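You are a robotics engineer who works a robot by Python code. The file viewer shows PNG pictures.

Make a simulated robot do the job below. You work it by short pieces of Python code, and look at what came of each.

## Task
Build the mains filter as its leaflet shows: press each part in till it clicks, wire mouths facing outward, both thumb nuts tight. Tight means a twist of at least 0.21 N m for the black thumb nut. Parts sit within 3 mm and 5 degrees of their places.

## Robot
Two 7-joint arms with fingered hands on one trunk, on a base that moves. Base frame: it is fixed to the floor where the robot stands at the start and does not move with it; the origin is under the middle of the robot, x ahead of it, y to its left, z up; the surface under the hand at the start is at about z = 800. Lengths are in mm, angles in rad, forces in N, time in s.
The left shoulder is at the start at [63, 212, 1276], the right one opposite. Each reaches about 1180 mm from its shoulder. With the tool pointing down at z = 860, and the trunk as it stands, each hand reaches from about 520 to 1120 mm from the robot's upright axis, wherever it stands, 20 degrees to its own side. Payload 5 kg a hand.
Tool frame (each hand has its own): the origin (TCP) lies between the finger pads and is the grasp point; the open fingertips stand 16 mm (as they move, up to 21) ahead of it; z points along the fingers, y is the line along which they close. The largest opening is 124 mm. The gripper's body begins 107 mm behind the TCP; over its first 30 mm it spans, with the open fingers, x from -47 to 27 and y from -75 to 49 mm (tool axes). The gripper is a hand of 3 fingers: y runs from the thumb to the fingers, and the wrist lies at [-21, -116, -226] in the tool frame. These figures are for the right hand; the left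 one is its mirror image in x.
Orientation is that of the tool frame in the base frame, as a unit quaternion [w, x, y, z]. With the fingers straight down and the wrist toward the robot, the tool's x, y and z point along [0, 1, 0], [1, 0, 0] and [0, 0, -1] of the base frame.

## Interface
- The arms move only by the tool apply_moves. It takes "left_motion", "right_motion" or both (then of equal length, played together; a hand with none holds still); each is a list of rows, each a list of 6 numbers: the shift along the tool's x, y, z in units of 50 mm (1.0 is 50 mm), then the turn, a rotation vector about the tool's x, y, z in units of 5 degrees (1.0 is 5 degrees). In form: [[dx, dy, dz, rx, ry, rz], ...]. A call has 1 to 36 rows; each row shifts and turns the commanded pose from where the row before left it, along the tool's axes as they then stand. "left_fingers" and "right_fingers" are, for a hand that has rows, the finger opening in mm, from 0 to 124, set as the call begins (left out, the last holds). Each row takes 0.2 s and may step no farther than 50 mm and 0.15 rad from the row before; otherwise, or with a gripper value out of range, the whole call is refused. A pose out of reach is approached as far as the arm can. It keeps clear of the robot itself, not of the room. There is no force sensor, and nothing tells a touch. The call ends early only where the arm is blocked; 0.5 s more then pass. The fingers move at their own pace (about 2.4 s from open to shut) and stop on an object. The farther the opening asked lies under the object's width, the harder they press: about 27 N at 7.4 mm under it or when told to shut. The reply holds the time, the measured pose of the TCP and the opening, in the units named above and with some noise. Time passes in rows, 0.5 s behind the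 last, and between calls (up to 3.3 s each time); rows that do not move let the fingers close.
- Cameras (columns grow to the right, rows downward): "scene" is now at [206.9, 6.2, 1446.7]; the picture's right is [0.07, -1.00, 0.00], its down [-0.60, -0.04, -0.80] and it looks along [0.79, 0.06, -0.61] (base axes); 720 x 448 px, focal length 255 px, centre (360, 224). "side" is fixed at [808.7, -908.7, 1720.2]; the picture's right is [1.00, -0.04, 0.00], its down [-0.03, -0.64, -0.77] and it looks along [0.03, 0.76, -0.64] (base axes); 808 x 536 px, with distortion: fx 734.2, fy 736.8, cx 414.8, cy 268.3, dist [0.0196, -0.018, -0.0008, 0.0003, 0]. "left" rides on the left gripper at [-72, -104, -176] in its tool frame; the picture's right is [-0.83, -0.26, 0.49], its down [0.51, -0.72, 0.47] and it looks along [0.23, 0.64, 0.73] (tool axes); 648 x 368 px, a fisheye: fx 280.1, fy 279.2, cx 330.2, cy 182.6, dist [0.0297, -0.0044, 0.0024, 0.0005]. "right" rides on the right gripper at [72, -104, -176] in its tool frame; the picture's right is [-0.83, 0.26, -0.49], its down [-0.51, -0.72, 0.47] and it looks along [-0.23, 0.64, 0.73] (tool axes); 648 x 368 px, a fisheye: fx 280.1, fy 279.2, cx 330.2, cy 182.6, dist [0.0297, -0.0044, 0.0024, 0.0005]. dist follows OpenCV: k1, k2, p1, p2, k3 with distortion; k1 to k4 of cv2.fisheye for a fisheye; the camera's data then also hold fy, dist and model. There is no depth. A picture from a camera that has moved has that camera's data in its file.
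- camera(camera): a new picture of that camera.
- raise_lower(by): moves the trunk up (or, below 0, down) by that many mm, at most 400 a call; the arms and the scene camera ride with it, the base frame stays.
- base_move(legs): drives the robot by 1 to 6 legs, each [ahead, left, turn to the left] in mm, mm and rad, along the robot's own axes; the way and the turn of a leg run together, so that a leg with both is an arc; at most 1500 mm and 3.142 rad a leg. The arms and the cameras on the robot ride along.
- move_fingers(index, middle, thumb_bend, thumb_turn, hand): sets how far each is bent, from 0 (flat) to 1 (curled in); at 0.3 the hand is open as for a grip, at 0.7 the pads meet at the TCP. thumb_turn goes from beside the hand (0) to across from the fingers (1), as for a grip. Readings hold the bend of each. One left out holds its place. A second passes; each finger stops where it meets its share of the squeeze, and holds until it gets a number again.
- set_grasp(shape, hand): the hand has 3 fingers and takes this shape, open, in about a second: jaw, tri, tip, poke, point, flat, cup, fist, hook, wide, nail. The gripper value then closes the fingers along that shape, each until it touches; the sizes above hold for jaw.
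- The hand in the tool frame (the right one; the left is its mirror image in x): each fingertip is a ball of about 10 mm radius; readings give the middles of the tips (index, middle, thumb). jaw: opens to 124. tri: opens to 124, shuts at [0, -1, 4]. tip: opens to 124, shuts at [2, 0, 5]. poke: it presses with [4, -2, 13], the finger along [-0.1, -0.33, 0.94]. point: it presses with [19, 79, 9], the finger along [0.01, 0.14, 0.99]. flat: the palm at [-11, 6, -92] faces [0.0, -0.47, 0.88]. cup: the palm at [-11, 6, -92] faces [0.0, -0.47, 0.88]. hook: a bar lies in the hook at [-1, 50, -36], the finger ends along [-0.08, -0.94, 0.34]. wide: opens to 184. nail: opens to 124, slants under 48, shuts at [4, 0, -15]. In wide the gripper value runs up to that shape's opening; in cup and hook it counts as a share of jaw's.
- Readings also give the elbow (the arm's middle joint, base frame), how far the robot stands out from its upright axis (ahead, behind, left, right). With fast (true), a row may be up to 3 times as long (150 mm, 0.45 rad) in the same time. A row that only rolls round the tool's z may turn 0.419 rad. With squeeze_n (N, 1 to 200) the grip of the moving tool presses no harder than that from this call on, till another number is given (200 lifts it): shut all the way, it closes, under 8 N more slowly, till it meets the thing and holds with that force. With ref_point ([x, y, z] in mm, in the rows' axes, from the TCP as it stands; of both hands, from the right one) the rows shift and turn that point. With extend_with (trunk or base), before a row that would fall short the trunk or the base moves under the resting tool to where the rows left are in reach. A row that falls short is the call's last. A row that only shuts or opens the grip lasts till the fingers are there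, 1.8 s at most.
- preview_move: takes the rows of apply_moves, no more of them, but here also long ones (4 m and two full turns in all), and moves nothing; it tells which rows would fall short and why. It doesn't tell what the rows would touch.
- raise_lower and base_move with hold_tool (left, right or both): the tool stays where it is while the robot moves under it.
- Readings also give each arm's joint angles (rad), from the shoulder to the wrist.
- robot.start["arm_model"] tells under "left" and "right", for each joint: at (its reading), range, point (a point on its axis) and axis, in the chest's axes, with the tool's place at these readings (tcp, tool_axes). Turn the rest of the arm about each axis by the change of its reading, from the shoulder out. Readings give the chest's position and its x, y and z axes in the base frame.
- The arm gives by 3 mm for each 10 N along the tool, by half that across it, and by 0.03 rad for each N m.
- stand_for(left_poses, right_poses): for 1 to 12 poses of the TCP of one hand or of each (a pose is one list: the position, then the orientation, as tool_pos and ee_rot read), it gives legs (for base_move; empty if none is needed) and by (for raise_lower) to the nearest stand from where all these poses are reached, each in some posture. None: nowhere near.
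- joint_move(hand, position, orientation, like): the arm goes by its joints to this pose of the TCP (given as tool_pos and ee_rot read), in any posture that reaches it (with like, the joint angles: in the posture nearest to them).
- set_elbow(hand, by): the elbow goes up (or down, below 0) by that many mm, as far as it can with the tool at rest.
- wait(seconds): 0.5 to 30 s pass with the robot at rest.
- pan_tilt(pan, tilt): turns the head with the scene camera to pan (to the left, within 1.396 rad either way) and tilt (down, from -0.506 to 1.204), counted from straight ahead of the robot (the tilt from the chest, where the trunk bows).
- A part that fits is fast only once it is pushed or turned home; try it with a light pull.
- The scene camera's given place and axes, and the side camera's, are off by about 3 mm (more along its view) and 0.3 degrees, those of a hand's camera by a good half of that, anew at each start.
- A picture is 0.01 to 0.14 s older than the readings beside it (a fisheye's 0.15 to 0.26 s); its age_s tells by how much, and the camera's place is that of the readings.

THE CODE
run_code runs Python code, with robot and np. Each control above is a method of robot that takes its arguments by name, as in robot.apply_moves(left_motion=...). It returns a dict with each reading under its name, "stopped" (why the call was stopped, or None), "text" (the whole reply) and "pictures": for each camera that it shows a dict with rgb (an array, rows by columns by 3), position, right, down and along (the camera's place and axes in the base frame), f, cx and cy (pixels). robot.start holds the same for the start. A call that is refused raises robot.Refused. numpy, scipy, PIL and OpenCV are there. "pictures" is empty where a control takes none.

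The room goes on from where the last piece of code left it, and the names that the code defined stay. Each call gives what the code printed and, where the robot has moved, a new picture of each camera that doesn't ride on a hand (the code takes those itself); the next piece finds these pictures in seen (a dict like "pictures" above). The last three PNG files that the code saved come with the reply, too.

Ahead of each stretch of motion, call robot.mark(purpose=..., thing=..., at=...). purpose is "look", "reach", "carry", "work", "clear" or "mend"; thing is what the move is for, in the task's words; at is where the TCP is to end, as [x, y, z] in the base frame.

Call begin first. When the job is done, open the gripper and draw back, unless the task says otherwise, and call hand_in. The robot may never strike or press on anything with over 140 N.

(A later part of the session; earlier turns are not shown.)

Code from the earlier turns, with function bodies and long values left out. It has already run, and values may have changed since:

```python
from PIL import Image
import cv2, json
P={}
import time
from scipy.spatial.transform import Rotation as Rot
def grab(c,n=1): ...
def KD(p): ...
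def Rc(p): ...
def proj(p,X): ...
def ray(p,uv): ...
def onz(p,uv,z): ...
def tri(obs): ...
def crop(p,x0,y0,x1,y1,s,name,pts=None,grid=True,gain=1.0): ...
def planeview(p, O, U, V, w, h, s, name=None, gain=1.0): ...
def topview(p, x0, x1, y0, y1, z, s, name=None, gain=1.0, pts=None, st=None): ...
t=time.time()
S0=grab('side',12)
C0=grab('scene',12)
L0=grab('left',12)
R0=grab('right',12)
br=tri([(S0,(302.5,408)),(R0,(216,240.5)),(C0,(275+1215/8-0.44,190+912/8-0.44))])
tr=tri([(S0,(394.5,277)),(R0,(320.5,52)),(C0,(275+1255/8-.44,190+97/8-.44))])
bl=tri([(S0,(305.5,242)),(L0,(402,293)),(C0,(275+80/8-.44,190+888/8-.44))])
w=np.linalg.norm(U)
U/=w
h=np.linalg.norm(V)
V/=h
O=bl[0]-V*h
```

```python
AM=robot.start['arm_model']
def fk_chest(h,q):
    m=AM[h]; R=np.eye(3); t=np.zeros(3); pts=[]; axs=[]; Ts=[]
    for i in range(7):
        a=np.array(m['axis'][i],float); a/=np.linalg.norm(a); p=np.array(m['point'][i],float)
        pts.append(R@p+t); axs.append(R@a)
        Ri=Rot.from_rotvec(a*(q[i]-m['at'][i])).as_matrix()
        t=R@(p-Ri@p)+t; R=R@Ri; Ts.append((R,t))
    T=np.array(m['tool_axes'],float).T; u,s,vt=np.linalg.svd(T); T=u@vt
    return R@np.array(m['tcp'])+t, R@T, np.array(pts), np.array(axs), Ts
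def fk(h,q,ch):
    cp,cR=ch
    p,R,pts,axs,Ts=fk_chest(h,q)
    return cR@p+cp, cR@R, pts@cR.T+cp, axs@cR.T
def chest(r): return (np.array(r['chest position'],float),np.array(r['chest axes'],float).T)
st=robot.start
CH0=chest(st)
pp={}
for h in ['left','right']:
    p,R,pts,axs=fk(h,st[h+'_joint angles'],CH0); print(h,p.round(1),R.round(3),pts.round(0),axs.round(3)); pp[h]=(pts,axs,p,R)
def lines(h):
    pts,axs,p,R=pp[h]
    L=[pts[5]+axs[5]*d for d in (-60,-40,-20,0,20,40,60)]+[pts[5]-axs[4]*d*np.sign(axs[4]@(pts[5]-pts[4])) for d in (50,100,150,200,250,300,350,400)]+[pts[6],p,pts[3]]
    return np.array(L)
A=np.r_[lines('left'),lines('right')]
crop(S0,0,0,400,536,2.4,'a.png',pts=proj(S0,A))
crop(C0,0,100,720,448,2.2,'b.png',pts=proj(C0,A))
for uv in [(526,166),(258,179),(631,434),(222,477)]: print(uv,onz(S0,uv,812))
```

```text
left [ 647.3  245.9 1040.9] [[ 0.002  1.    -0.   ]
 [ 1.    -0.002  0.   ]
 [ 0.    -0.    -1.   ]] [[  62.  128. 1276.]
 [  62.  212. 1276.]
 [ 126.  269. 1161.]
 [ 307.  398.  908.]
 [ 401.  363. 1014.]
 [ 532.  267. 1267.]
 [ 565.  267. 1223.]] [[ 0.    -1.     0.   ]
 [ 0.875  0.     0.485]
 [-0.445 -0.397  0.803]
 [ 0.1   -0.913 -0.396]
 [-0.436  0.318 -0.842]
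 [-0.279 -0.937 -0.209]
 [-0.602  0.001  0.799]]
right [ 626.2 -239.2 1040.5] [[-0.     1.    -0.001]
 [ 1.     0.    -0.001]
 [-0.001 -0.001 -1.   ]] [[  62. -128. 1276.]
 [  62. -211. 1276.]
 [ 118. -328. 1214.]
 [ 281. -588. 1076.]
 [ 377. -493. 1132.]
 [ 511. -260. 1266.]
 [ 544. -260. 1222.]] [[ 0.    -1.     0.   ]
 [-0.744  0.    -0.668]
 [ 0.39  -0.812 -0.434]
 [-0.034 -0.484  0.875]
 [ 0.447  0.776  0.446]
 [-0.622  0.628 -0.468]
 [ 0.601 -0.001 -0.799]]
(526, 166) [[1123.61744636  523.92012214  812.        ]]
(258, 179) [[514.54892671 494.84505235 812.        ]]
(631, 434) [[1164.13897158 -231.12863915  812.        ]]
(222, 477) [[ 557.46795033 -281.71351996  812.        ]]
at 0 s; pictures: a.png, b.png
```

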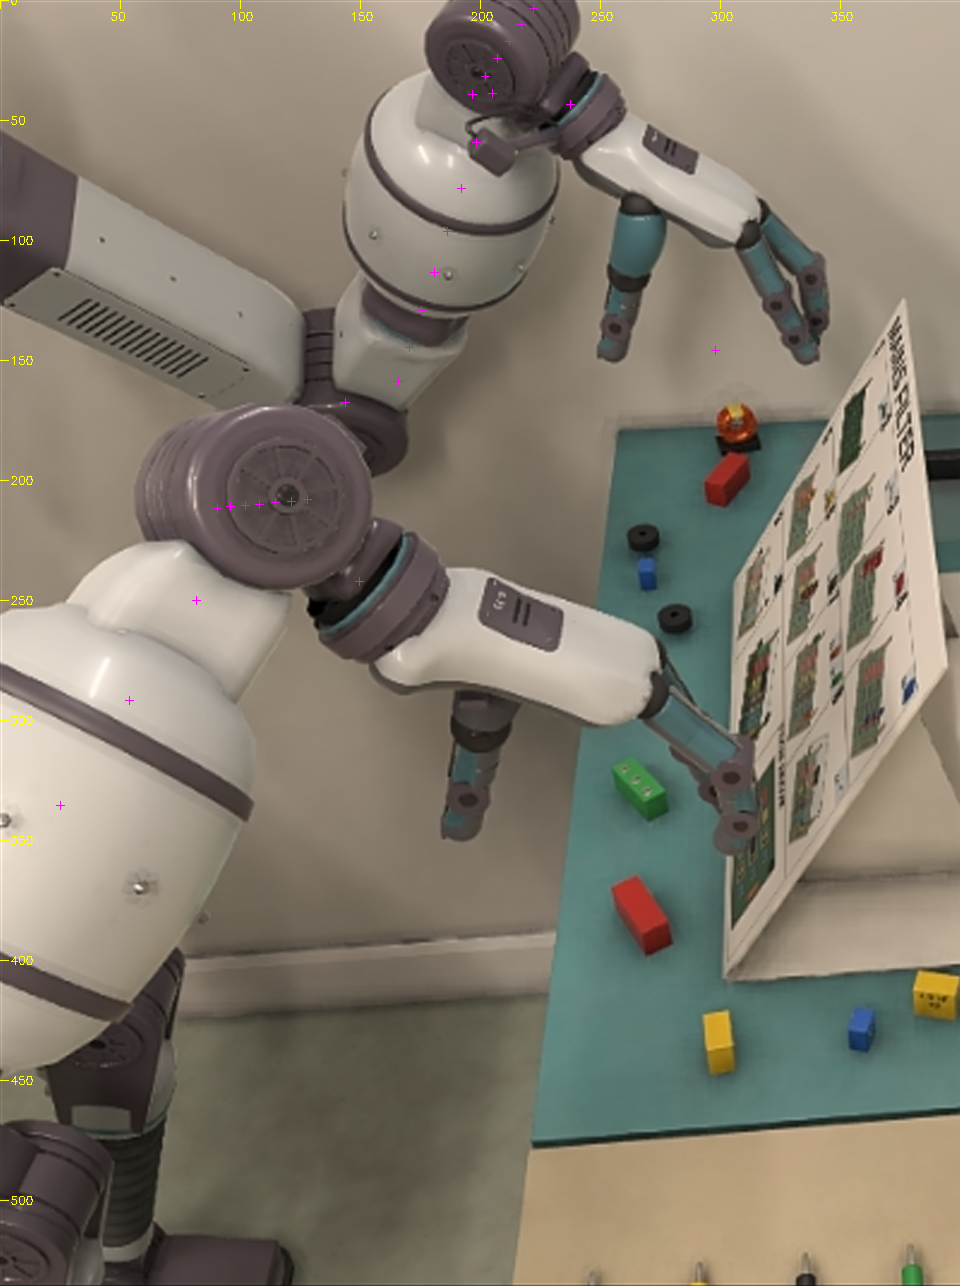

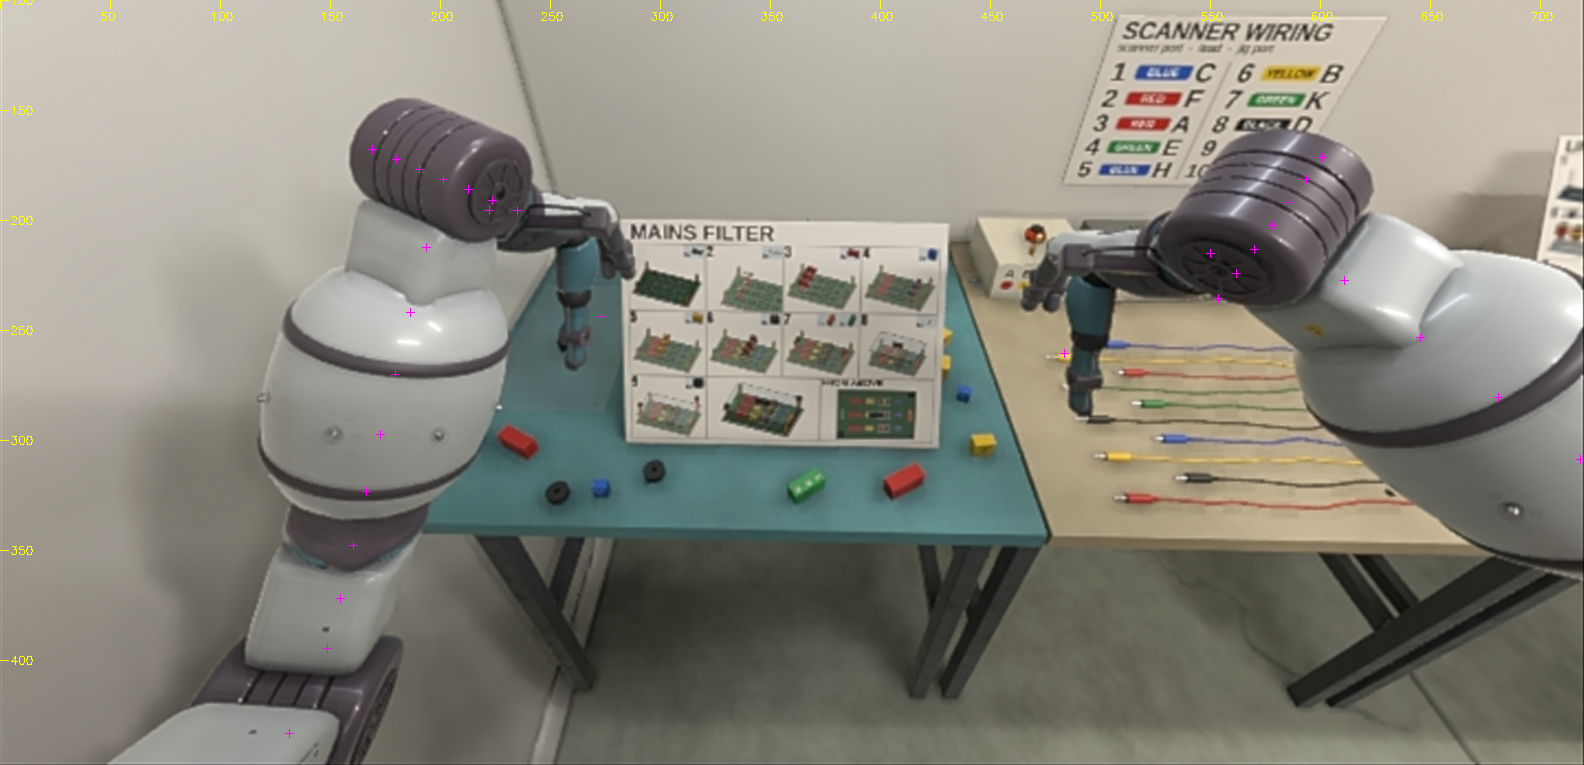

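```python
import scipy; print(scipy.__version__)
for uv in [(90,422),(220,410)]: print('floor/wall',onz(S0,uv,0))
print('floor/wall scene',onz(C0,(550/2.2,100+750/2.2),0), onz(C0,(610/2.2,100+580/2.2),0))
print('base?',onz(S0,(118,518),250),onz(S0,(118,518),150))
r=robot.preview_move(right_motion=[[0,0,-1,0,0,0],[0,4,0,0,0,0]])
print(r)
def rv(a,t):
    t=np.atleast_1d(t); return Rot.from_rotvec(np.outer(t,a)).as_matrix()
def dec3(a1,a2,a3,M):
    # M = R(a1,t1)R(a2,t2)R(a3,t3), M (n,3,3) -> two solutions
    v=M@a3; c=v@a1
    A=a1@(a3-a2*(a2@a3)); B=a1@np.cross(a2,a3); Cc=c-(a1@a2)*(a2@a3)
    ph=np.arctan2(B,A); d=np.arccos(np.clip(Cc/np.hypot(A,B),-1,1)); out=[]
    for t2 in (ph+d,ph-d):
        R2=rv(a2,t2); u=R2@a3
        up=u-np.outer(u@a1,a1); vp=v-np.outer(v@a1,a1)
        t1=np.arctan2(np.cross(up,vp)@a1,(up*vp).sum(1))
        R3=np.transpose(rv(a1,t1)@R2,(0,2,1))@M
        e=np.cross(a3,a2); e/=np.linalg.norm(e); w=R3@e
        t3=np.arctan2(np.cross(e,w)@a3,w@e)
        out.append(np.stack([t1,t2,t3],1))
    return out
wrap=lambda a:(a+np.pi)%(2*np.pi)-np.pi
ARM={}
for h in ['left','right']:
    m=AM[h]; ax=np.array(m['axis'],float); ax/=np.linalg.norm(ax,axis=1)[:,None]; pt=np.array(m['point'],float)
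    T=np.array(m['tool_axes'],float).T; u,s,vt=np.linalg.svd(T); T=u@vt
    d=dict(ax=ax,pt=pt,T=T,S=pt[1],W=pt[5],wt=T.T@(pt[5]-np.array(m['tcp'])),at=np.array(m['at']),rg=np.array(m['range']))
    q4=np.linspace(d['rg'][3,0],d['rg'][3,1],500)
    Wq=rv(ax[3],q4-d['at'][3])@(pt[5]-pt[3])+pt[3]; dist=np.linalg.norm(Wq-pt[1],axis=1)
    i=dist.argmax(); d['q4']=q4[i:][::-1]; d['dist']=dist[i:][::-1]; print(h,q4[i],dist[i],dist[-1],d['wt'])
    ARM[h]=d
def ik(h,p,R,ch,n=72):
    d=ARM[h]; cp,cR=ch; ax=d['ax']
    W=cR.T@(np.array(p)+R@d['wt']-cp); Rt=cR.T@R
    D=np.linalg.norm(W-d['S'])
    if D>d['dist'][-1] or D<d['dist'][0]: return np.zeros((0,7))
    q4=np.interp(D,d['dist'],d['q4']); R4=rv(ax[3],q4-d['at'][3])[0]
    w0=R4@(d['W']-d['pt'][3])+d['pt'][3]-d['S']; w0/=np.linalg.norm(w0); w1=(W-d['S'])/D
    k=np.cross(w0,w1); Ra=rv(k/np.linalg.norm(k),np.arccos(np.clip(w0@w1,-1,1)))[0]
    Ms=rv(w1,np.linspace(-np.pi,np.pi,n,endpoint=False))@Ra
    Mw=np.transpose(Ms@R4,(0,2,1))@(Rt@d['T'].T)
    out=[]
    for a in dec3(ax[0],ax[1],ax[2],Ms):
        for b in dec3(ax[4],ax[5],ax[6],Mw):
            q=np.c_[a,np.full(n,q4-d['at'][3]),b]+d['at']; q=wrap(q)
            ok=((q>=d['rg'][:,0])&(q<=d['rg'][:,1])).all(1); out.append(q[ok])
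    return np.concatenate(out)
def R_of(q): return Rot.from_quat([q[1],q[2],q[3],q[0]]).as_matrix()
def Q_of(R):
    q=Rot.from_matrix(R).as_quat(); return [float(q[3]),float(q[0]),float(q[1]),float(q[2])]
for h in ARM:
    qs=ik(h,st[h+'_tool_pos'],R_of(st[h+'_ee_rot']),CH0); i=np.abs(qs-st[h+'_joint angles']).sum(1).argmin(); print(len(qs),qs[i].round(2),fk(h,qs[i],CH0)[0])
```

```text
1.16.1
floor/wall [[-7.99264699e+01  4.82064988e+02 -2.27373675e-13]]
floor/wall [[290.13120812 510.29497262   0.        ]]
floor/wall scene [[487.12320243 514.20152118   0.        ]] [[817.11533487 501.62396575   0.        ]]
base? [[189.3023578  10.3879788 250.       ]] [[147.17219577  72.90246518 150.        ]]
{'stopped': None, 'text': 'every row is in reach\nright fingertips at the last pose, as now bent (base frame): [[898.0, -230.0, 1087.0], [899.0, -255.0, 1086.0], [755.0, -239.0, 1089.0]]', 'every row is in reach': '', 'right fingertips at the last pose, as now bent (base frame)': [[898.0, -230.0, 1087.0], [899.0, -255.0, 1086.0], [755.0, -239.0, 1089.0]], 'pictures': {}}
left 0.15410967935871742 922.7565015016025 354.35069877528997 [  21.38075056 -115.77405586 -225.59563713]
right 0.15410967935871742 922.7789069469856 354.40352402735874 [ -21.41705038 -115.73883714 -225.53962297]
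62 [ 0.92  0.41 -0.11  2.22  0.42 -1.99  0.36] [ 647.79541437  245.59991102 1041.50149838]
60 [ 1.15  0.95 -0.59  2.28 -2.34  1.66 -2.25] [ 626.59528893 -238.8000499  1040.60126469]
at 0 s; pictures: scene, side
```

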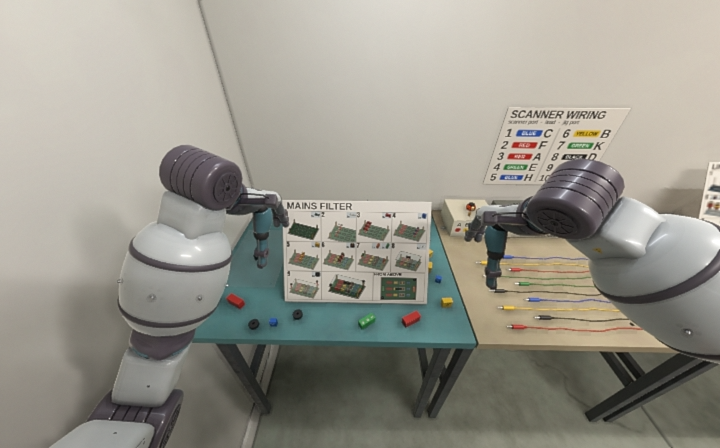

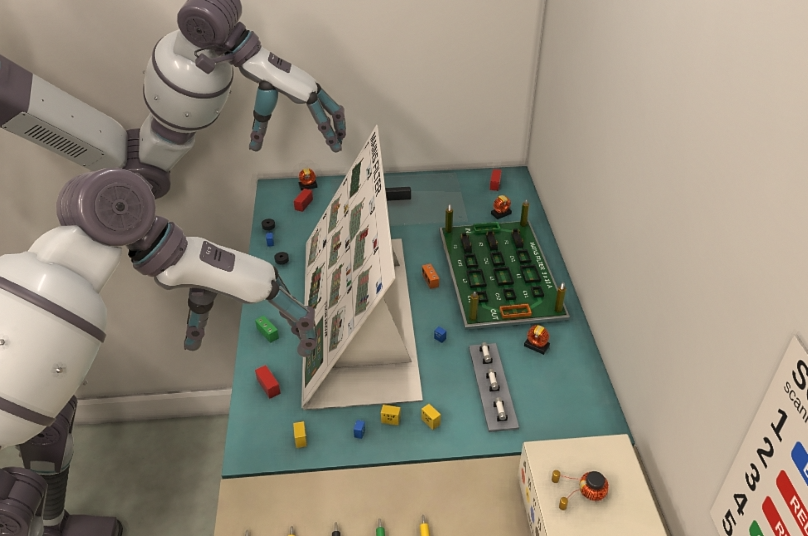

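```python
print(tri([(S0,(222,476)),(R0,(258,341)),(C0,(476,343))]))
topview(S0,890,1140,-30,330,822,4.2,'a.png',1.4)
crop(R0,50,130,330,290,5,'b.png',gain=1.2)
crop(L0,250,200,648,368,4,'c.png',gain=1.3);
```

```text
(array([ 558.47935889, -273.26933055,  806.47010239]), [array([ 2.3, -1.8]), array([-1.8, -1.7]), array([2.7, 1.8])])
at 0 s; pictures: a.png, b.png, c.png
```

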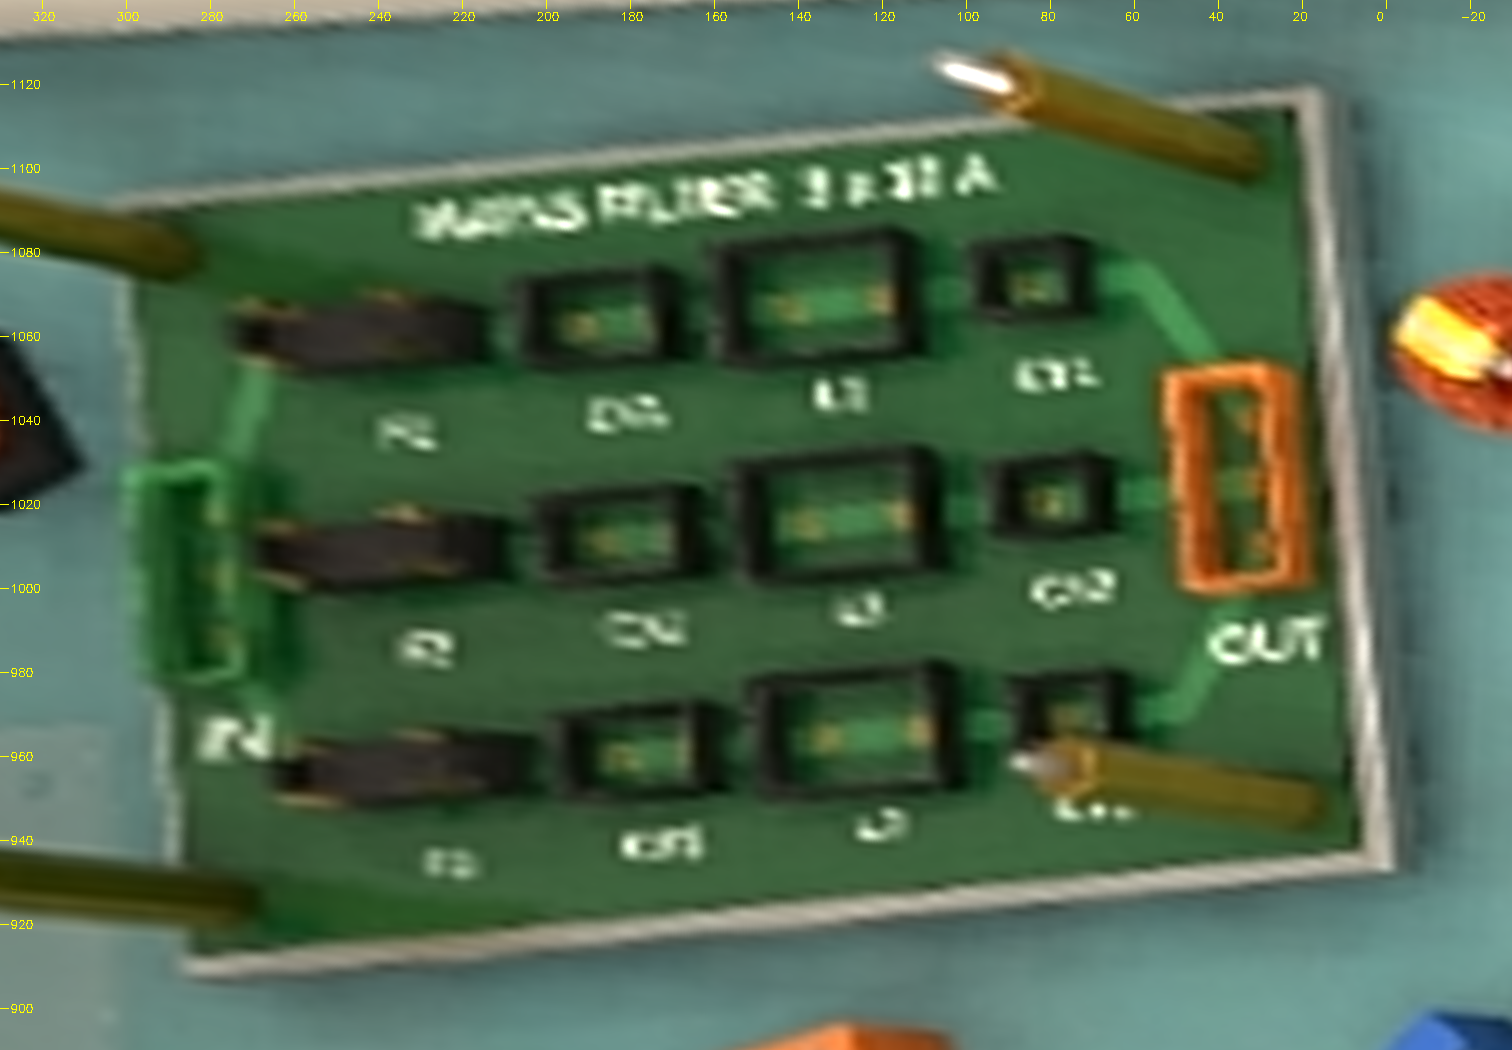

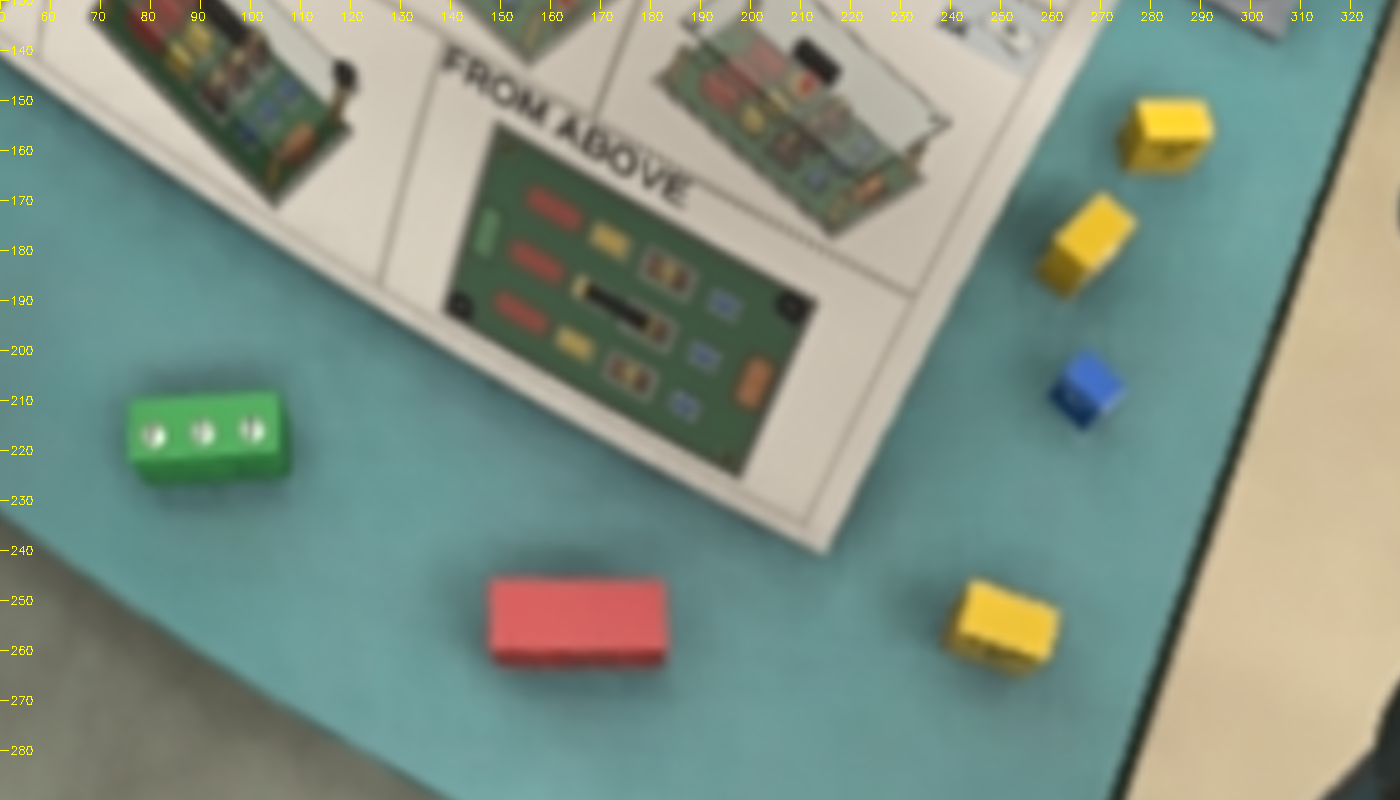

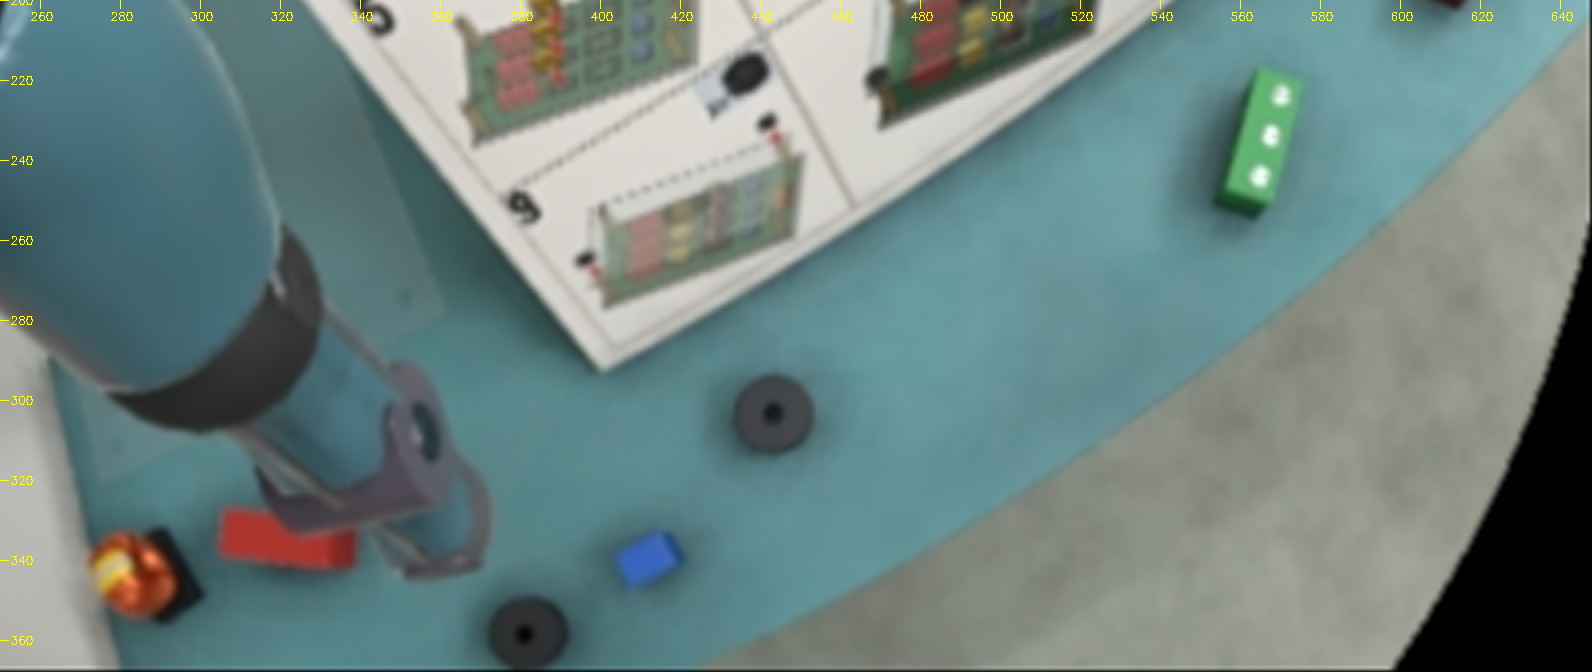

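```python
def Rz(a): return Rot.from_euler('z',a,degrees=True).as_matrix()
def Rx(a): return Rot.from_euler('x',a,degrees=True).as_matrix()
def Ry(a): return Rot.from_euler('y',a,degrees=True).as_matrix()
RD=np.array([[0,1,0],[1,0,0],[0,0,-1.]])
def ori(yaw,tilt=0,lean=0):
    # yaw: heading of tool y (thumb->fingers); tilt>0 brings the wrist up over the TCP; lean>0 takes the wrist to the tool's +x side
    return Rz(yaw)@RD@Rx(tilt)@Ry(-lean)
print(ori(0,15)@ARM['right']['wt'],ori(0,0,15)@ARM['right']['wt'])
TZ=812.
TY=3.3; RT=Rz(TY); LO=np.array([665.,-160,0])  # leaflet frame: origin bottom right corner
LP=np.array([[0,TZ],[150,1071],[154,1068],[187,TZ]],float)
def d_poly(P2,poly):
    d=np.full(len(P2),1e9); ins=np.ones(len(P2),bool)
    for i in range(len(poly)):
        a=poly[i];b=poly[(i+1)%len(poly)];e=b-a
        t=np.clip((P2-a)@e/(e@e),0,1); d=np.minimum(d,np.linalg.norm(P2-a-t[:,None]*e,axis=1))
        ins&=(e[0]*(P2[:,1]-a[1])-e[1]*(P2[:,0]-a[0]))<=0
    return np.where(ins,-d,d)
def d_leaf(X):
    Y=(X-LO)@RT; d2=d_poly(Y[:,[0,2]],LP); dy=np.maximum(-Y[:,1],Y[:,1]-423)
    return np.where((d2<0)&(dy<0),np.maximum(d2,dy),np.hypot(np.maximum(d2,0),np.maximum(dy,0)))
def d_box(X,c,hs,R=np.eye(3)):
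    q=np.abs((X-c)@R)-hs; return np.linalg.norm(np.maximum(q,0),axis=1)+np.minimum(q.max(1),0)
def d_env(X):
    Y=(X-LO)@RT
    return np.stack([d_leaf(X), 660-Y[:,1], 492-Y[:,0], d_box(X,np.array([850,-600,400.]),np.array([310,1200,TZ-400]),RT), d_box(X,np.array([1075,-400,860.]),np.array([105,120,60]),RT)],1)
ENVN=['leaflet','Lwall','Bwall','table','jig']
for X in [[1123.6,523.9,900],[514.5,494.8,900],[1164,-231,900],[290,510,0],[-80,482,0]]: print(((np.array(X)-LO)@RT).round(0))
print(onz(S0,(523,442),900),onz(S0,(626,435),900))
def spheres(h,q,ch):
    p,R,pts,axs=fk(h,q,ch); W=pts[5]; f=pts[4]-W; f/=np.linalg.norm(f); sx=1 if h=='right' else -1
    a7=pts[6]-W; a7/=np.linalg.norm(a7); u=pts[2]-pts[1]; u/=np.linalg.norm(u)
    L=[(W+axs[5]*22,50,'wrist'),(W-axs[5]*22,50,'wrist'),(W+f*70,52,'neck'),(W+f*150,79,'bulge'),(W+f*190,79,'bulge'),(W+f*280,52,'fore'),(W+f*350,58,'fore'),(pts[3]+axs[3]*20,64,'elbow'),(pts[3]-axs[3]*20,64,'elbow'),
       (pts[1]+u*150,75,'upper'),(pts[1]+u*260,72,'upper'),(pts[1]+u*370,68,'upper'),(W+a7*70,40,'flange'),(W+a7*120,38,'palm'),(p+R@[-10*sx,-10,-120],38,'palm'),(p+R@[-5*sx,20,-90],33,'knuckle'),(p+R@[72*sx,-104,-176],24,'cam'),(p+R@[0,-50,-90],22,'thumb')]
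    return np.array([l[0] for l in L]),np.array([l[1] for l in L],float),[l[2] for l in L]
def clear(h,q,ch):
    X,r,n=spheres(h,q,ch); D=d_env(X)-r[:,None]; i,j=np.unravel_index(D.argmin(),D.shape)
    return D[i,j],n[i]+'/'+ENVN[j]
def margin(h,q):
    rg=ARM[h]['rg']; return np.minimum(q-rg[:,0],rg[:,1]-q).min(-1)
def best(h,p,R,ch,n=36,mm=0.1):
    qs=ik(h,p,R,ch,n); qs=qs[margin(h,qs)>mm] if len(qs) else qs
    if not len(qs): return None
    c=[clear(h,q,ch) for q in qs]; i=int(np.argmax([x[0] for x in c])); return c[i][0],c[i][1],qs[i],sum(x[0]>15 for x in c)
def mkch(x,y,hd=0,dz=0):
    return (Rz(hd)@(CH0[0]+[2.2,0.4,0])+[x,y,dz],Rz(hd)@CH0[1])
BY=4.8; BC=np.array([1014.,150,822]); RB=Rz(BY)
def B(x,y,z=0): return BC+RB@np.array([x,y,z],float)
for stand in [(0,0,0,0),(150,-50,0,0),(150,-50,0,90),(220,-80,0,90)]:
    ch=mkch(*stand); print('stand',stand)
    for h in ['left','right']:
        for nm,p in [('F3',B(-52,85,18)),('F1',B(52,85,18)),('CY3',B(-52,-73,20)),('CY1',B(52,-73,20))]:
            o=[]
            for tl in (0,8,15):
                b=best(h,p,ori(BY,tl),ch); o.append('-' if b is None else '%.0f %s n%d'%(b[0],b[1],b[3]))
            print(' ',h,nm,o)
```

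```text
[-53.42118205 -21.41705038 247.80996199] [-115.73883714   37.68666777  223.39768721]
[497. 656. 900.]
[-113.  662.  900.]
[ 494. -100.  900.]
[-336.  690.    0.]
[-707.  684.    0.]
[[ 980.27501951 -304.10478298  900.        ]] [[1122.44765139 -298.16512737  900.        ]]
stand (0, 0, 0, 0)
  left F3 ['-26 wrist/leaflet n0', '1 neck/leaflet n0', '14 bulge/leaflet n0']
  left F1 ['-16 bulge/leaflet n0', '-', '-']
  left CY3 ['-23 wrist/leaflet n0', '7 neck/leaflet n0', '10 bulge/leaflet n0']
  left CY1 ['-35 bulge/leaflet n0', '-', '-']
  right F3 ['-28 neck/leaflet n0', '-', '-']
  right F1 ['-', '-', '-']
  right CY3 ['-21 wrist/leaflet n0', '2 neck/leaflet n0', '-2 bulge/leaflet n0']
  right CY1 ['-', '-', '-']
stand (150, -50, 0, 0)
  left F3 ['-28 elbow/Lwall n0', '-34 neck/leaflet n0', '-32 bulge/leaflet n0']
  left F1 ['15 elbow/Lwall n2', '11 knuckle/Bwall n0', '1 knuckle/Bwall n0']
  left CY3 ['-23 wrist/leaflet n0', '9 wrist/leaflet n0', '38 bulge/leaflet n4']
  left CY1 ['19 knuckle/Bwall n4', '7 knuckle/Bwall n0', '-4 knuckle/Bwall n0']
  right F3 ['-27 wrist/leaflet n0', '6 wrist/leaflet n0', '21 bulge/leaflet n2']
  right F1 ['-10 bulge/leaflet n0', '-', '-']
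  right CY3 ['-22 wrist/leaflet n0', '10 wrist/leaflet n0', '41 wrist/leaflet n6']
  right CY1 ['19 knuckle/Bwall n6', '6 knuckle/Bwall n0', '-4 knuckle/Bwall n0']
stand (150, -50, 0, 90)
  left F3 ['-45 neck/leaflet n0', '-7 elbow/Lwall n0', '5 elbow/Lwall n0']
  left F1 ['23 knuckle/Bwall n2', '11 knuckle/Bwall n0', '1 knuckle/Bwall n0']
  left CY3 ['-23 wrist/leaflet n0', '9 wrist/leaflet n0', '40 wrist/leaflet n4']
  left CY1 ['19 knuckle/Bwall n6', '7 knuckle/Bwall n0', '-4 knuckle/Bwall n0']
  right F3 ['-27 wrist/leaflet n0', '6 wrist/leaflet n0', '15 bulge/leaflet n0']
  right F1 ['-', '-', '-']
  right CY3 ['-22 wrist/leaflet n0', '10 wrist/leaflet n0', '41 wrist/leaflet n6']
  right CY1 ['19 knuckle/Bwall n6', '6 knuckle/Bwall n0', '-4 knuckle/Bwall n0']
stand (220, -80, 0, 90)
  left F3 ['-27 wrist/leaflet n0', '-16 elbow/Lwall n0', '-7 elbow/Lwall n0']
  left F1 ['-11 elbow/Lwall n0', '11 knuckle/Bwall n0', '1 knuckle/Bwall n0']
  left CY3 ['-22 wrist/leaflet n0', '9 wrist/leaflet n0', '39 wrist/leaflet n6']
  left CY1 ['19 knuckle/Bwall n6', '7 knuckle/Bwall n0', '-4 knuckle/Bwall n0']
  right F3 ['-26 wrist/leaflet n0', '6 wrist/leaflet n0', '31 bulge/leaflet n4']
  right F1 ['15 bulge/leaflet n2', '-', '-']
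  right CY3 ['-20 wrist/leaflet n0', '11 wrist/leaflet n0', '40 bulge/leaflet n8']
  right CY1 ['19 knuckle/Bwall n8', '6 knuckle/Bwall n0', '-4 knuckle/Bwall n0']
at 0 s; pictures: none, as the robot has not moved
```

```python
lib=r'''
from scipy.optimize import least_squares
from scipy import ndimage as ndi
def box(c,R,size,mat): return dict(t='box',c=np.array(c,float),R=np.array(R,float),h=np.array(size,float)/2,m=mat)
def cyl(c,R,r,L,mat): return dict(t='cyl',c=np.array(c,float),R=np.array(R,float),h=np.array([r,r,L/2.]),m=mat)   # axis = R[:,2]
def sph(c,r,mat): return dict(t='sph',c=np.array(c,float),R=np.eye(3),h=np.array([r,r,r],float),m=mat)
CORN=np.array([[i,j,k] for i in(-1,1) for j in(-1,1) for k in(-1,1)],float)
def corners(pr): return pr['c']+(CORN*pr['h'])@pr['R'].T
class View:
    def __init__(s,p,roi,ss=3,blur=None,mask=None,w=1.0):
        H,W=p['rgb'].shape[:2]
        x0,y0,x1,y1=[int(round(v)) for v in roi]; x0=max(x0,0);y0=max(y0,0);x1=min(x1,W);y1=min(y1,H)
        s.p=p; s.roi=(x0,y0,x1,y1); s.ss=ss; s.w=w; s.W=x1-x0; s.H=y1-y0
        s.blur=blur or (0.95 if p.get('model')=='fisheye' else 0.6)
        u=x0-0.5+(np.arange(s.W*ss)+0.5)/ss; v=y0-0.5+(np.arange(s.H*ss)+0.5)/ss
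        uu,vv=np.meshgrid(u,v); rs=np.random.RandomState(0)
        uu=uu+(rs.rand(*uu.shape)-.5)/ss; vv=vv+(rs.rand(*uu.shape)-.5)/ss
        s.dc=(ray(p,np.c_[uu.ravel(),vv.ravel()])@Rc(p).T).reshape(uu.shape+(3,)).astype(np.float32)
        s.im=(p['f32'] if 'f32' in p else p['rgb'].astype(np.float32))[y0:y1,x0:x1]
        s.mask=np.ones((s.H,s.W)) if mask is None else mask[y0:y1,x0:x1].astype(float)
        s.pix=((np.arange(s.H*ss)//ss)[:,None]*s.W+(np.arange(s.W*ss)//ss)[None]).ravel()
        yy,xx=np.mgrid[-1:1:s.H*1j,-1:1:s.W*1j]; s.xx,s.yy=xx,yy; s.wt=s.mask.copy()
    def labels(s,prims,p=None):
        p=p or s.p; ss=s.ss; x0,y0,_,_=s.roi; Rr=Rc(p); o=np.array(p['position'],float)
        Z=np.full(s.dc.shape[:2],1e9,np.float32); Lb=np.zeros(Z.shape,np.int32); mats={}
        UV=proj(p,np.concatenate([corners(pr) for pr in prims])).reshape(-1,8,2)
        for pr,uv in zip(prims,UV):
            mi=mats.setdefault(pr['m'],len(mats))
            mg=1+0.06*np.ptp(uv,axis=0).max()
            a=np.floor((uv.min(0)-mg-[x0,y0])*ss).astype(int); b=np.ceil((uv.max(0)+mg+1-[x0,y0])*ss).astype(int)
            a=np.maximum(a,0); b=np.minimum(b,[s.W*ss,s.H*ss])
            if (b<=a).any(): continue
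            sl=(slice(a[1],b[1]),slice(a[0],b[0]))
            d=s.dc[sl]@(Rr@pr['R']).astype(np.float32); oo=((o-pr['c'])@pr['R']).astype(np.float32); h=pr['h'].astype(np.float32)
            with np.errstate(all='ignore'):
                if pr['t']=='box':
                    iv=1/d; m=-oo*iv; e=np.abs(iv)*h; t1=m-e; t2=m+e
                    tn=np.maximum(np.maximum(t1[...,0],t1[...,1]),t1[...,2]); tf=np.minimum(np.minimum(t2[...,0],t2[...,1]),t2[...,2]); hit=(tn<tf)&(tn>0)
                    f=np.where(tn==t1[...,2],2,np.where(tn==t1[...,1],1,0)); f=f+3*(oo[f]>0)
                elif pr['t']=='cyl':
                    A=d[...,0]**2+d[...,1]**2; Bq=d[...,0]*oo[0]+d[...,1]*oo[1]; cr=d[...,0]*oo[1]-d[...,1]*oo[0]
                    sq=np.sqrt(A*h[0]**2-cr**2); ta=(-Bq-sq)/A; tb=(-Bq+sq)/A
                    iv=1/d[...,2]; m=-oo[2]*iv; e=np.abs(iv)*h[2]
                    tn=np.maximum(ta,m-e); tf=np.minimum(tb,m+e); hit=(tn<tf)&(tn>0)
                    f=np.where(tn==ta,np.clip(np.nan_to_num((cr/np.sqrt(A)/h[0]+1)*2.5),0,4).astype(int),5)
                else:
                    Bq=d@oo; cr=np.cross(d,oo); tn=-Bq-np.sqrt(h[0]**2-(cr**2).sum(-1)); hit=tn>0
                    n=(oo+d*tn[...,None])/h[0]; f=np.clip(np.nan_to_num((n[...,2]+1)*3),0,5).astype(int)
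            if str(pr['m']).startswith('_'): f=f*0
            up=hit&(tn<Z[sl]); Z[sl][up]=tn[up]; Lb[sl][up]=(1+mi*6+f)[up]
        return Lb,mats
    def feats(s,prims,p=None,shadow=True):
        Lb,mats=s.labels(prims,p); n=1+6*len(mats)
        F=np.bincount(s.pix*n+Lb.ravel(),minlength=s.H*s.W*n).reshape(s.H,s.W,n).astype(np.float32)/s.ss**2
        s.Fraw=F; s.mats=mats
        keep=F.sum((0,1))>0; keep[0]=True; F=F[...,keep]
        F=cv2.GaussianBlur(F,(0,0),s.blur,borderType=cv2.BORDER_REPLICATE).reshape(s.H,s.W,-1)
        bg=F[...,0]; ex=[bg*s.xx,bg*s.yy,bg*s.xx*s.yy,bg*s.xx**2,bg*s.yy**2]
        if shadow:
            for sg in (2.,5.): ex.append(bg*cv2.GaussianBlur(1-bg,(0,0),sg))
        return np.concatenate([F,np.stack(ex,-1)],-1)
    def resid(s,prims,p=None):
        F=s.feats(prims,p).reshape(s.H*s.W,-1); w=s.wt.reshape(-1,1); Y=s.im.reshape(-1,3); Fw=F*w
        c=np.linalg.solve(Fw.T@Fw+1e-3*np.eye(F.shape[1]),Fw.T@(Y*w)); s.model=(F@c).reshape(s.H,s.W,3); s.err=s.im-s.model
        return (s.err*s.wt[...,None]).ravel()*s.w
    def reweight(s,k=14.):
        e=np.sqrt(cv2.GaussianBlur((s.err**2).mean(-1).astype(np.float32),(0,0),1.2)); s.wt=s.mask/np.sqrt(1+(e/k)**2)
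def roi_of(p,prims,m=6):
    uv=proj(p,np.concatenate([corners(pr) for pr in prims])); return (*(uv.min(0)-m),*(uv.max(0)+m+1))
def gn(fun,x0,step,prior=None,it=8,after=None,verbose=False):
    x=np.array(x0,float); step=np.array(step,float); free=np.where(step>0)[0]; xp=x.copy()
    pw=np.zeros(len(x)) if prior is None else np.array([0 if (q is None or q==0) else 1/q for q in prior])
    def F(x): return np.r_[fun(x)/25.,(x-xp)*pw]
    for k in range(it):
        r=F(x)
        if after and k>0: after(); r=F(x)
        J=[]
        for i in free:
            e=np.zeros(len(x)); e[i]=step[i]; J.append((F(x+e)-F(x-e))/2)
        J=np.array(J).T; H=J.T@J; dx=-np.linalg.solve(H+1e-3*np.diag(np.diag(H))+1e-6*np.eye(len(free)),J.T@r)
        c0=r@r; bestc=c0; bx=None
        for a in (1,2,0.4):
            xn=x.copy(); xn[free]+=a*dx*step[free]; rn=F(xn); c=rn@rn
            if c<bestc: bestc=c; bx=xn
        if verbose: print(k,round(c0,1),x.round(2))
        if bx is None:
            if k>1: break
            continue
        mv=np.abs((bx-x)[free]/step[free]).max(); x=bx
        if mv<0.08 and k>1: break
    r=F(x); sd=np.zeros(len(x)); sd[free]=np.sqrt(np.diag(np.linalg.inv(H+1e-6*np.eye(len(free)))))*step[free]
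    return x,sd,float(r@r)
def fit(pics,model,x0,step,prior=None,it=8,m=6,masks=None,ss=3,roiprims=None,k=14.,verbose=False,rounds=2):
    x=np.array(x0,float); x00=x.copy()
    for rd in range(rounds):
        pr=(roiprims or model)(x)
        Vs=[View(p,roi_of(p,pr,m+(3 if rd==0 and rounds>1 else 0)),ss=ss,mask=None if masks is None else masks[i]) for i,p in enumerate(pics)]
        def fun(x):
            pr=model(x); return np.concatenate([v.resid(pr) for v in Vs])
        def after():
            for v in Vs: v.reweight(k)
        x,sd,c=gn(fun,x,step,prior,it,after if (rd>0 or rounds==1) else None,verbose)
    return x,sd,Vs
EDG=[(i,j) for i in range(8) for j in range(i+1,8) if np.abs(CORN[i]-CORN[j]).sum()==2]
def show(Vs,prims,name=None,S=260,gain=1.2,both=True):
    out=[]
    for v in Vs:
        x0,y0,x1,y1=v.roi; s=S/max(v.H,v.W*0.75)
        o=crop(v.p,x0,y0,x1,y1,s,None,grid=False,gain=gain); o2=o.copy()
        V2=View(v.p,v.roi,ss=max(2,min(8,int(s)))); Lb,_=V2.labels(prims)
        M=np.array([[V2.ss/s,0,0.5*V2.ss-0.5],[0,V2.ss/s,0.5*V2.ss-0.5]],np.float32)
        uu,vv=np.meshgrid(x0+np.arange(o.shape[1])/s,y0+np.arange(o.shape[0])/s)
        V2.ss=s; V2.W=o.shape[1]/s; V2.H=o.shape[0]/s
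        V2.dc=(ray(v.p,np.c_[uu.ravel(),vv.ravel()])@Rc(v.p).T).reshape(uu.shape+(3,)).astype(np.float32)
        V2.W=int(V2.W)+1;V2.H=int(V2.H)+1; V2.ss=int(np.ceil(s))
        Lb=labels_full(V2,prims)
        e=(Lb!=np.roll(Lb,1,0))|(Lb!=np.roll(Lb,1,1)); o2[e]=(0.35*o2[e]+0.65*np.array([255,0,255])).astype(np.uint8)
        out+= [o,o2] if both else [o2]
    o=hcat(out)
    if name: Image.fromarray(o).save(name)
    return o
def labels_full(V2,prims):
    # label image for arbitrary ray grid (no bbox culling beyond nearest rays)
    p=V2.p; Rr=Rc(p); o=np.array(p['position'],float); D=V2.dc@Rr.astype(np.float32)
    Z=np.full(D.shape[:2],1e9,np.float32); Lb=np.zeros(Z.shape,np.int32); mats={}
    for pr in prims:
        mi=mats.setdefault(pr['m'],len(mats)); v=pr['c']-o; L=np.linalg.norm(v); rr=np.linalg.norm(pr['h'])
        sel=(D@(v/L).astype(np.float32))>np.sqrt(max(1-(rr/L)**2,0))-1e-5
        if not sel.any(): continue
        d=D[sel]@pr['R']; oo=(o-pr['c'])@pr['R']; h=pr['h']
        with np.errstate(all='ignore'):
            if pr['t']=='box':
                iv=1/d; m=-oo*iv; e=np.abs(iv)*h; t1=m-e; tn=t1.max(1); hit=(tn<(m+e).min(1))&(tn>0); f=t1.argmax(1)
            elif pr['t']=='cyl':
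                A=d[:,0]**2+d[:,1]**2; Bq=d[:,0]*oo[0]+d[:,1]*oo[1]; cr=d[:,0]*oo[1]-d[:,1]*oo[0]
                sq=np.sqrt(A*h[0]**2-cr**2); ta=(-Bq-sq)/A; tb=(-Bq+sq)/A; iv=1/d[:,2]; m=-oo[2]*iv; e=np.abs(iv)*h[2]
                tn=np.maximum(ta,m-e); hit=(tn<np.minimum(tb,m+e))&(tn>0); f=(tn==ta)*1
            else:
                tn=-(d@oo)-np.sqrt(h[0]**2-(np.cross(d,oo)**2).sum(-1)); hit=tn>0; f=np.zeros(len(d),int)
        if str(pr['m']).startswith('_'): f=f*0
        z=Z[sel]; l=Lb[sel]; up=hit&(tn<z); z[up]=tn[up]; l[up]=(1+mi*6+f)[up]; Z[sel]=z; Lb[sel]=l
    return Lb
def overlay(p,prims,roi=None,s=None,name=None,gain=1.3,m=10,both=True,S=420):
    x0,y0,x1,y1=[int(v) for v in (roi or roi_of(p,prims,m))]; s=s or S/max(y1-y0,(x1-x0)*0.7)
    o=crop(p,x0,y0,x1,y1,s,None,grid=False,gain=gain); o2=o.copy()
    class V: pass
    V.p=p; uu,vv=np.meshgrid(x0+np.arange(o.shape[1])/s,y0+np.arange(o.shape[0])/s)
    V.dc=(ray(p,np.c_[uu.ravel(),vv.ravel()])@Rc(p).T).reshape(uu.shape+(3,)).astype(np.float32)
    Lb=labels_full(V,prims); e=(Lb!=np.roll(Lb,1,0))|(Lb!=np.roll(Lb,1,1)); e[0]=0; e[:,0]=0
    o2[e]=(0.35*o2[e]+0.65*np.array([255,0,255])).astype(np.uint8)
    o=hcat([o,o2]) if both else o2
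    if name: Image.fromarray(o).save(name)
    return o
def hcat(L):
    H=max(o.shape[0] for o in L); return np.concatenate([np.pad(o,((0,H-o.shape[0]),(0,3),(0,0))) for o in L],1)
def vcat(L):
    W=max(o.shape[1] for o in L); return np.concatenate([np.pad(o,((0,3),(0,W-o.shape[1]),(0,0))) for o in L],0)
def save(o,n): Image.fromarray(o).save(n)
def tile(L,n): return vcat([hcat(L[i:i+n]) for i in range(0,len(L),n)])
'''
exec(lib)
np.set_printoptions(suppress=True,linewidth=160,precision=2)
# yaw = heading of the part's short axis (local x); local y = long axis
def mbox(x): return [box([x[0],x[1],x[2]+x[6]/2],Rz(x[3]),x[4:7],'p')]
init={'red1':((266,380),30,(20,50,22)),'red2':((303,200),-30,(20,50,22)),'red3':((495,179),-30,(20,50,22)),
'blue1':((440,334),55,(12,16,20)),'blue2':((359,429),-15,(12,16,20)),'blue3':((269.5,239),10,(12,16,20)),
'yel1':((299.5,434),10,(15,28,24)),'yel2':((390,415),80,(15,28,24)),'yel3':((430.5,416),40,(15,28,24)),
'green':((266.5,328.5),35,(18,44,22)),'orange':((430,275.5),17,(18,44,22))}
FS={}; ims=[]; t=time.time()
for k,(uv,yw,sz) in init.items():
    c=onz(S0,uv,TZ+sz[2]/2)[0]
    x,sd,Vs=fit([S0],mbox,[c[0],c[1],TZ,yw,*sz],[.4,.4,0,2,.5,.5,.5],m=4)
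    FS[k]=x; print(k,x,sd); ims.append(overlay(S0,mbox(x),m=5,S=190))
print(time.time()-t); save(tile(ims,4),'a.png')
```

```text
red1 [ 604.41 -113.45  812.     30.86   18.93   48.86   22.1 ] [0.12 0.29 0.   0.32 0.23 0.32 0.4 ]
red2 [623.69 392.67 812.   -22.62  19.4   48.1   22.68] [0.2  0.48 0.   0.67 0.37 0.68 0.41]
red3 [1043.54  457.24  812.    -12.4    18.32   50.4    20.  ] [0.25 0.76 0.   0.71 0.49 1.22 0.65]
blue1 [888.26 -18.94 812.    47.75  12.8   16.85  19.77] [0.2  0.43 0.   2.34 0.52 0.47 0.62]
blue2 [ 753.17 -213.7   812.    -15.05   12.55   17.59   20.28] [0.16 0.43 0.   1.68 0.37 0.45 0.6 ]
blue3 [567.   259.71 812.     9.71  12.87  17.98  19.59] [0.3  0.63 0.   1.85 0.52 0.86 0.66]
yel1 [ 664.67 -219.58  812.      8.97   16.21   28.04   23.18] [0.11 0.26 0.   0.48 0.18 0.32 0.44]
yel2 [ 800.69 -188.72  812.     77.12   16.35   27.42   22.8 ] [0.14 0.3  0.   0.91 0.35 0.3  0.44]
yel3 [ 862.12 -194.79  812.     36.89   15.8    27.66   23.61] [0.09 0.3  0.   0.66 0.21 0.22 0.41]
green [590.29   6.64 812.    37.68  17.46  44.35  20.57] [0.25 0.55 0.   0.76 0.38 0.75 0.63]
orange [880.35 135.6  812.    16.44  17.75  45.81  20.22] [0.12 0.38 0.   0.49 0.25 0.36 0.4 ]
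3.866804599761963
at 0 s; pictures: a.png
```

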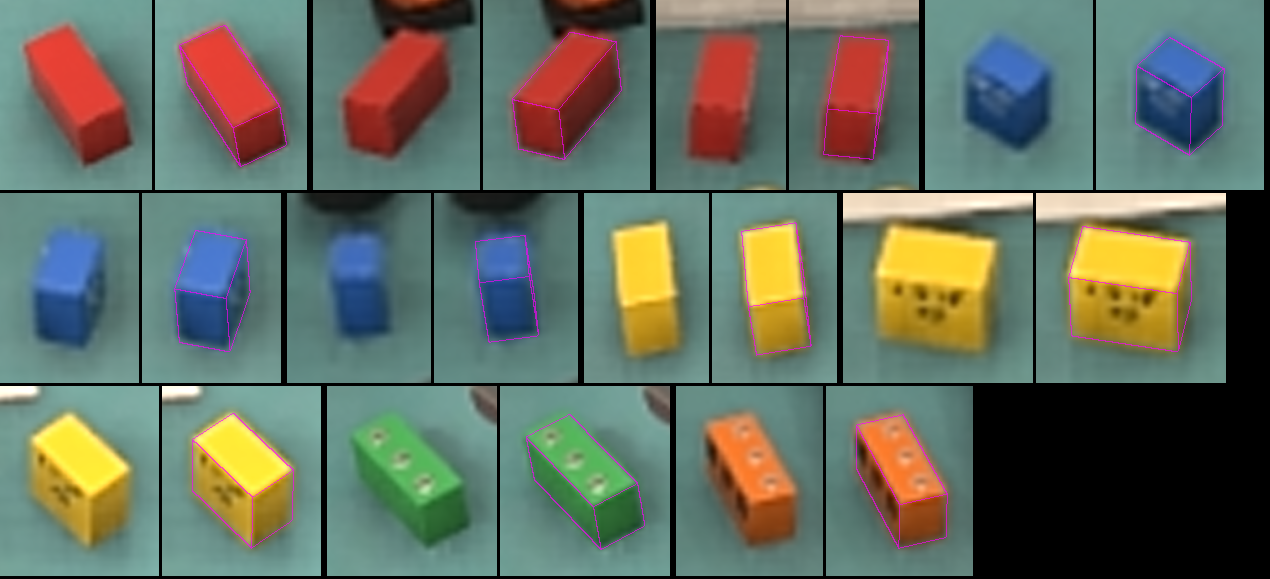

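```python
RXZ=np.array([[0,0,1],[1,0,0],[0,1,0.]])  # cyl axis along local x
RYZ=np.array([[0,1,0],[0,0,1],[1,0,0.]])  # cyl axis along local y
def mchoke(x):
    R=Rz(x[3]); o=np.array(x[:3])
    return [box(o+[0,0,x[6]/2],R,x[4:7],'base'),cyl(o+[0,0,x[9]],R@RXZ,x[7],x[8]*0.55,'ring'),cyl(o+[0,0,x[9]],R@RXZ,x[7]*0.85,x[8],'ring')]
def mnut(x): return [cyl([x[0],x[1],x[2]+x[4]/2],np.eye(3),x[3],x[4],'n')]
ims=[]
for k,uv,yw in [('ch1',(536,346),60),('ch2',(501,213),-55),('ch3',(307.5,185),-80)]:
    c=onz(S0,uv,TZ+4)[0]
    x,sd,Vs=fit([S0],mchoke,[c[0],c[1],TZ,yw,24,38,7,18,18,25],[.4,.4,0,2,.5,.5,.5,.4,.5,.5],m=3,k=30)
    FS[k]=x; print(k,x); ims.append(overlay(S0,mchoke(x),m=5,S=240))
for k,uv in [('nut1',(281,257.5)),('nut2',(268,224))]:
    c=onz(S0,uv,TZ+6)[0]
    x,sd,Vs=fit([S0],mnut,[c[0],c[1],TZ,14,12],[.4,.4,0,.4,.5],m=3)
    FS[k]=x; print(k,x); ims.append(overlay(S0,mnut(x),m=5,S=240))
save(tile(ims,3),'a.png')
topview(S0,650,1000,260,520,TZ+3,3,'b.png',1.6)
topview(S0,920,1030,-240,-20,TZ+16,6,'c.png',1.2);
```

```text
ch1 [1050.86  -45.56  812.     58.39   28.44   38.77    5.86   16.78   19.73   27.59]
ch2 [1041.03  342.13  812.    -55.56   23.88   37.06    8.52   17.31   19.33   24.22]
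ch3 [627.27 463.99 812.   -76.8   25.02  40.14   5.7   16.5   18.41  23.8 ]
nut1 [594.86 205.89 812.    13.29  10.87]
nut2 [557.81 313.84 812.    13.25  12.89]
at 0 s; pictures: a.png, b.png, c.png
```

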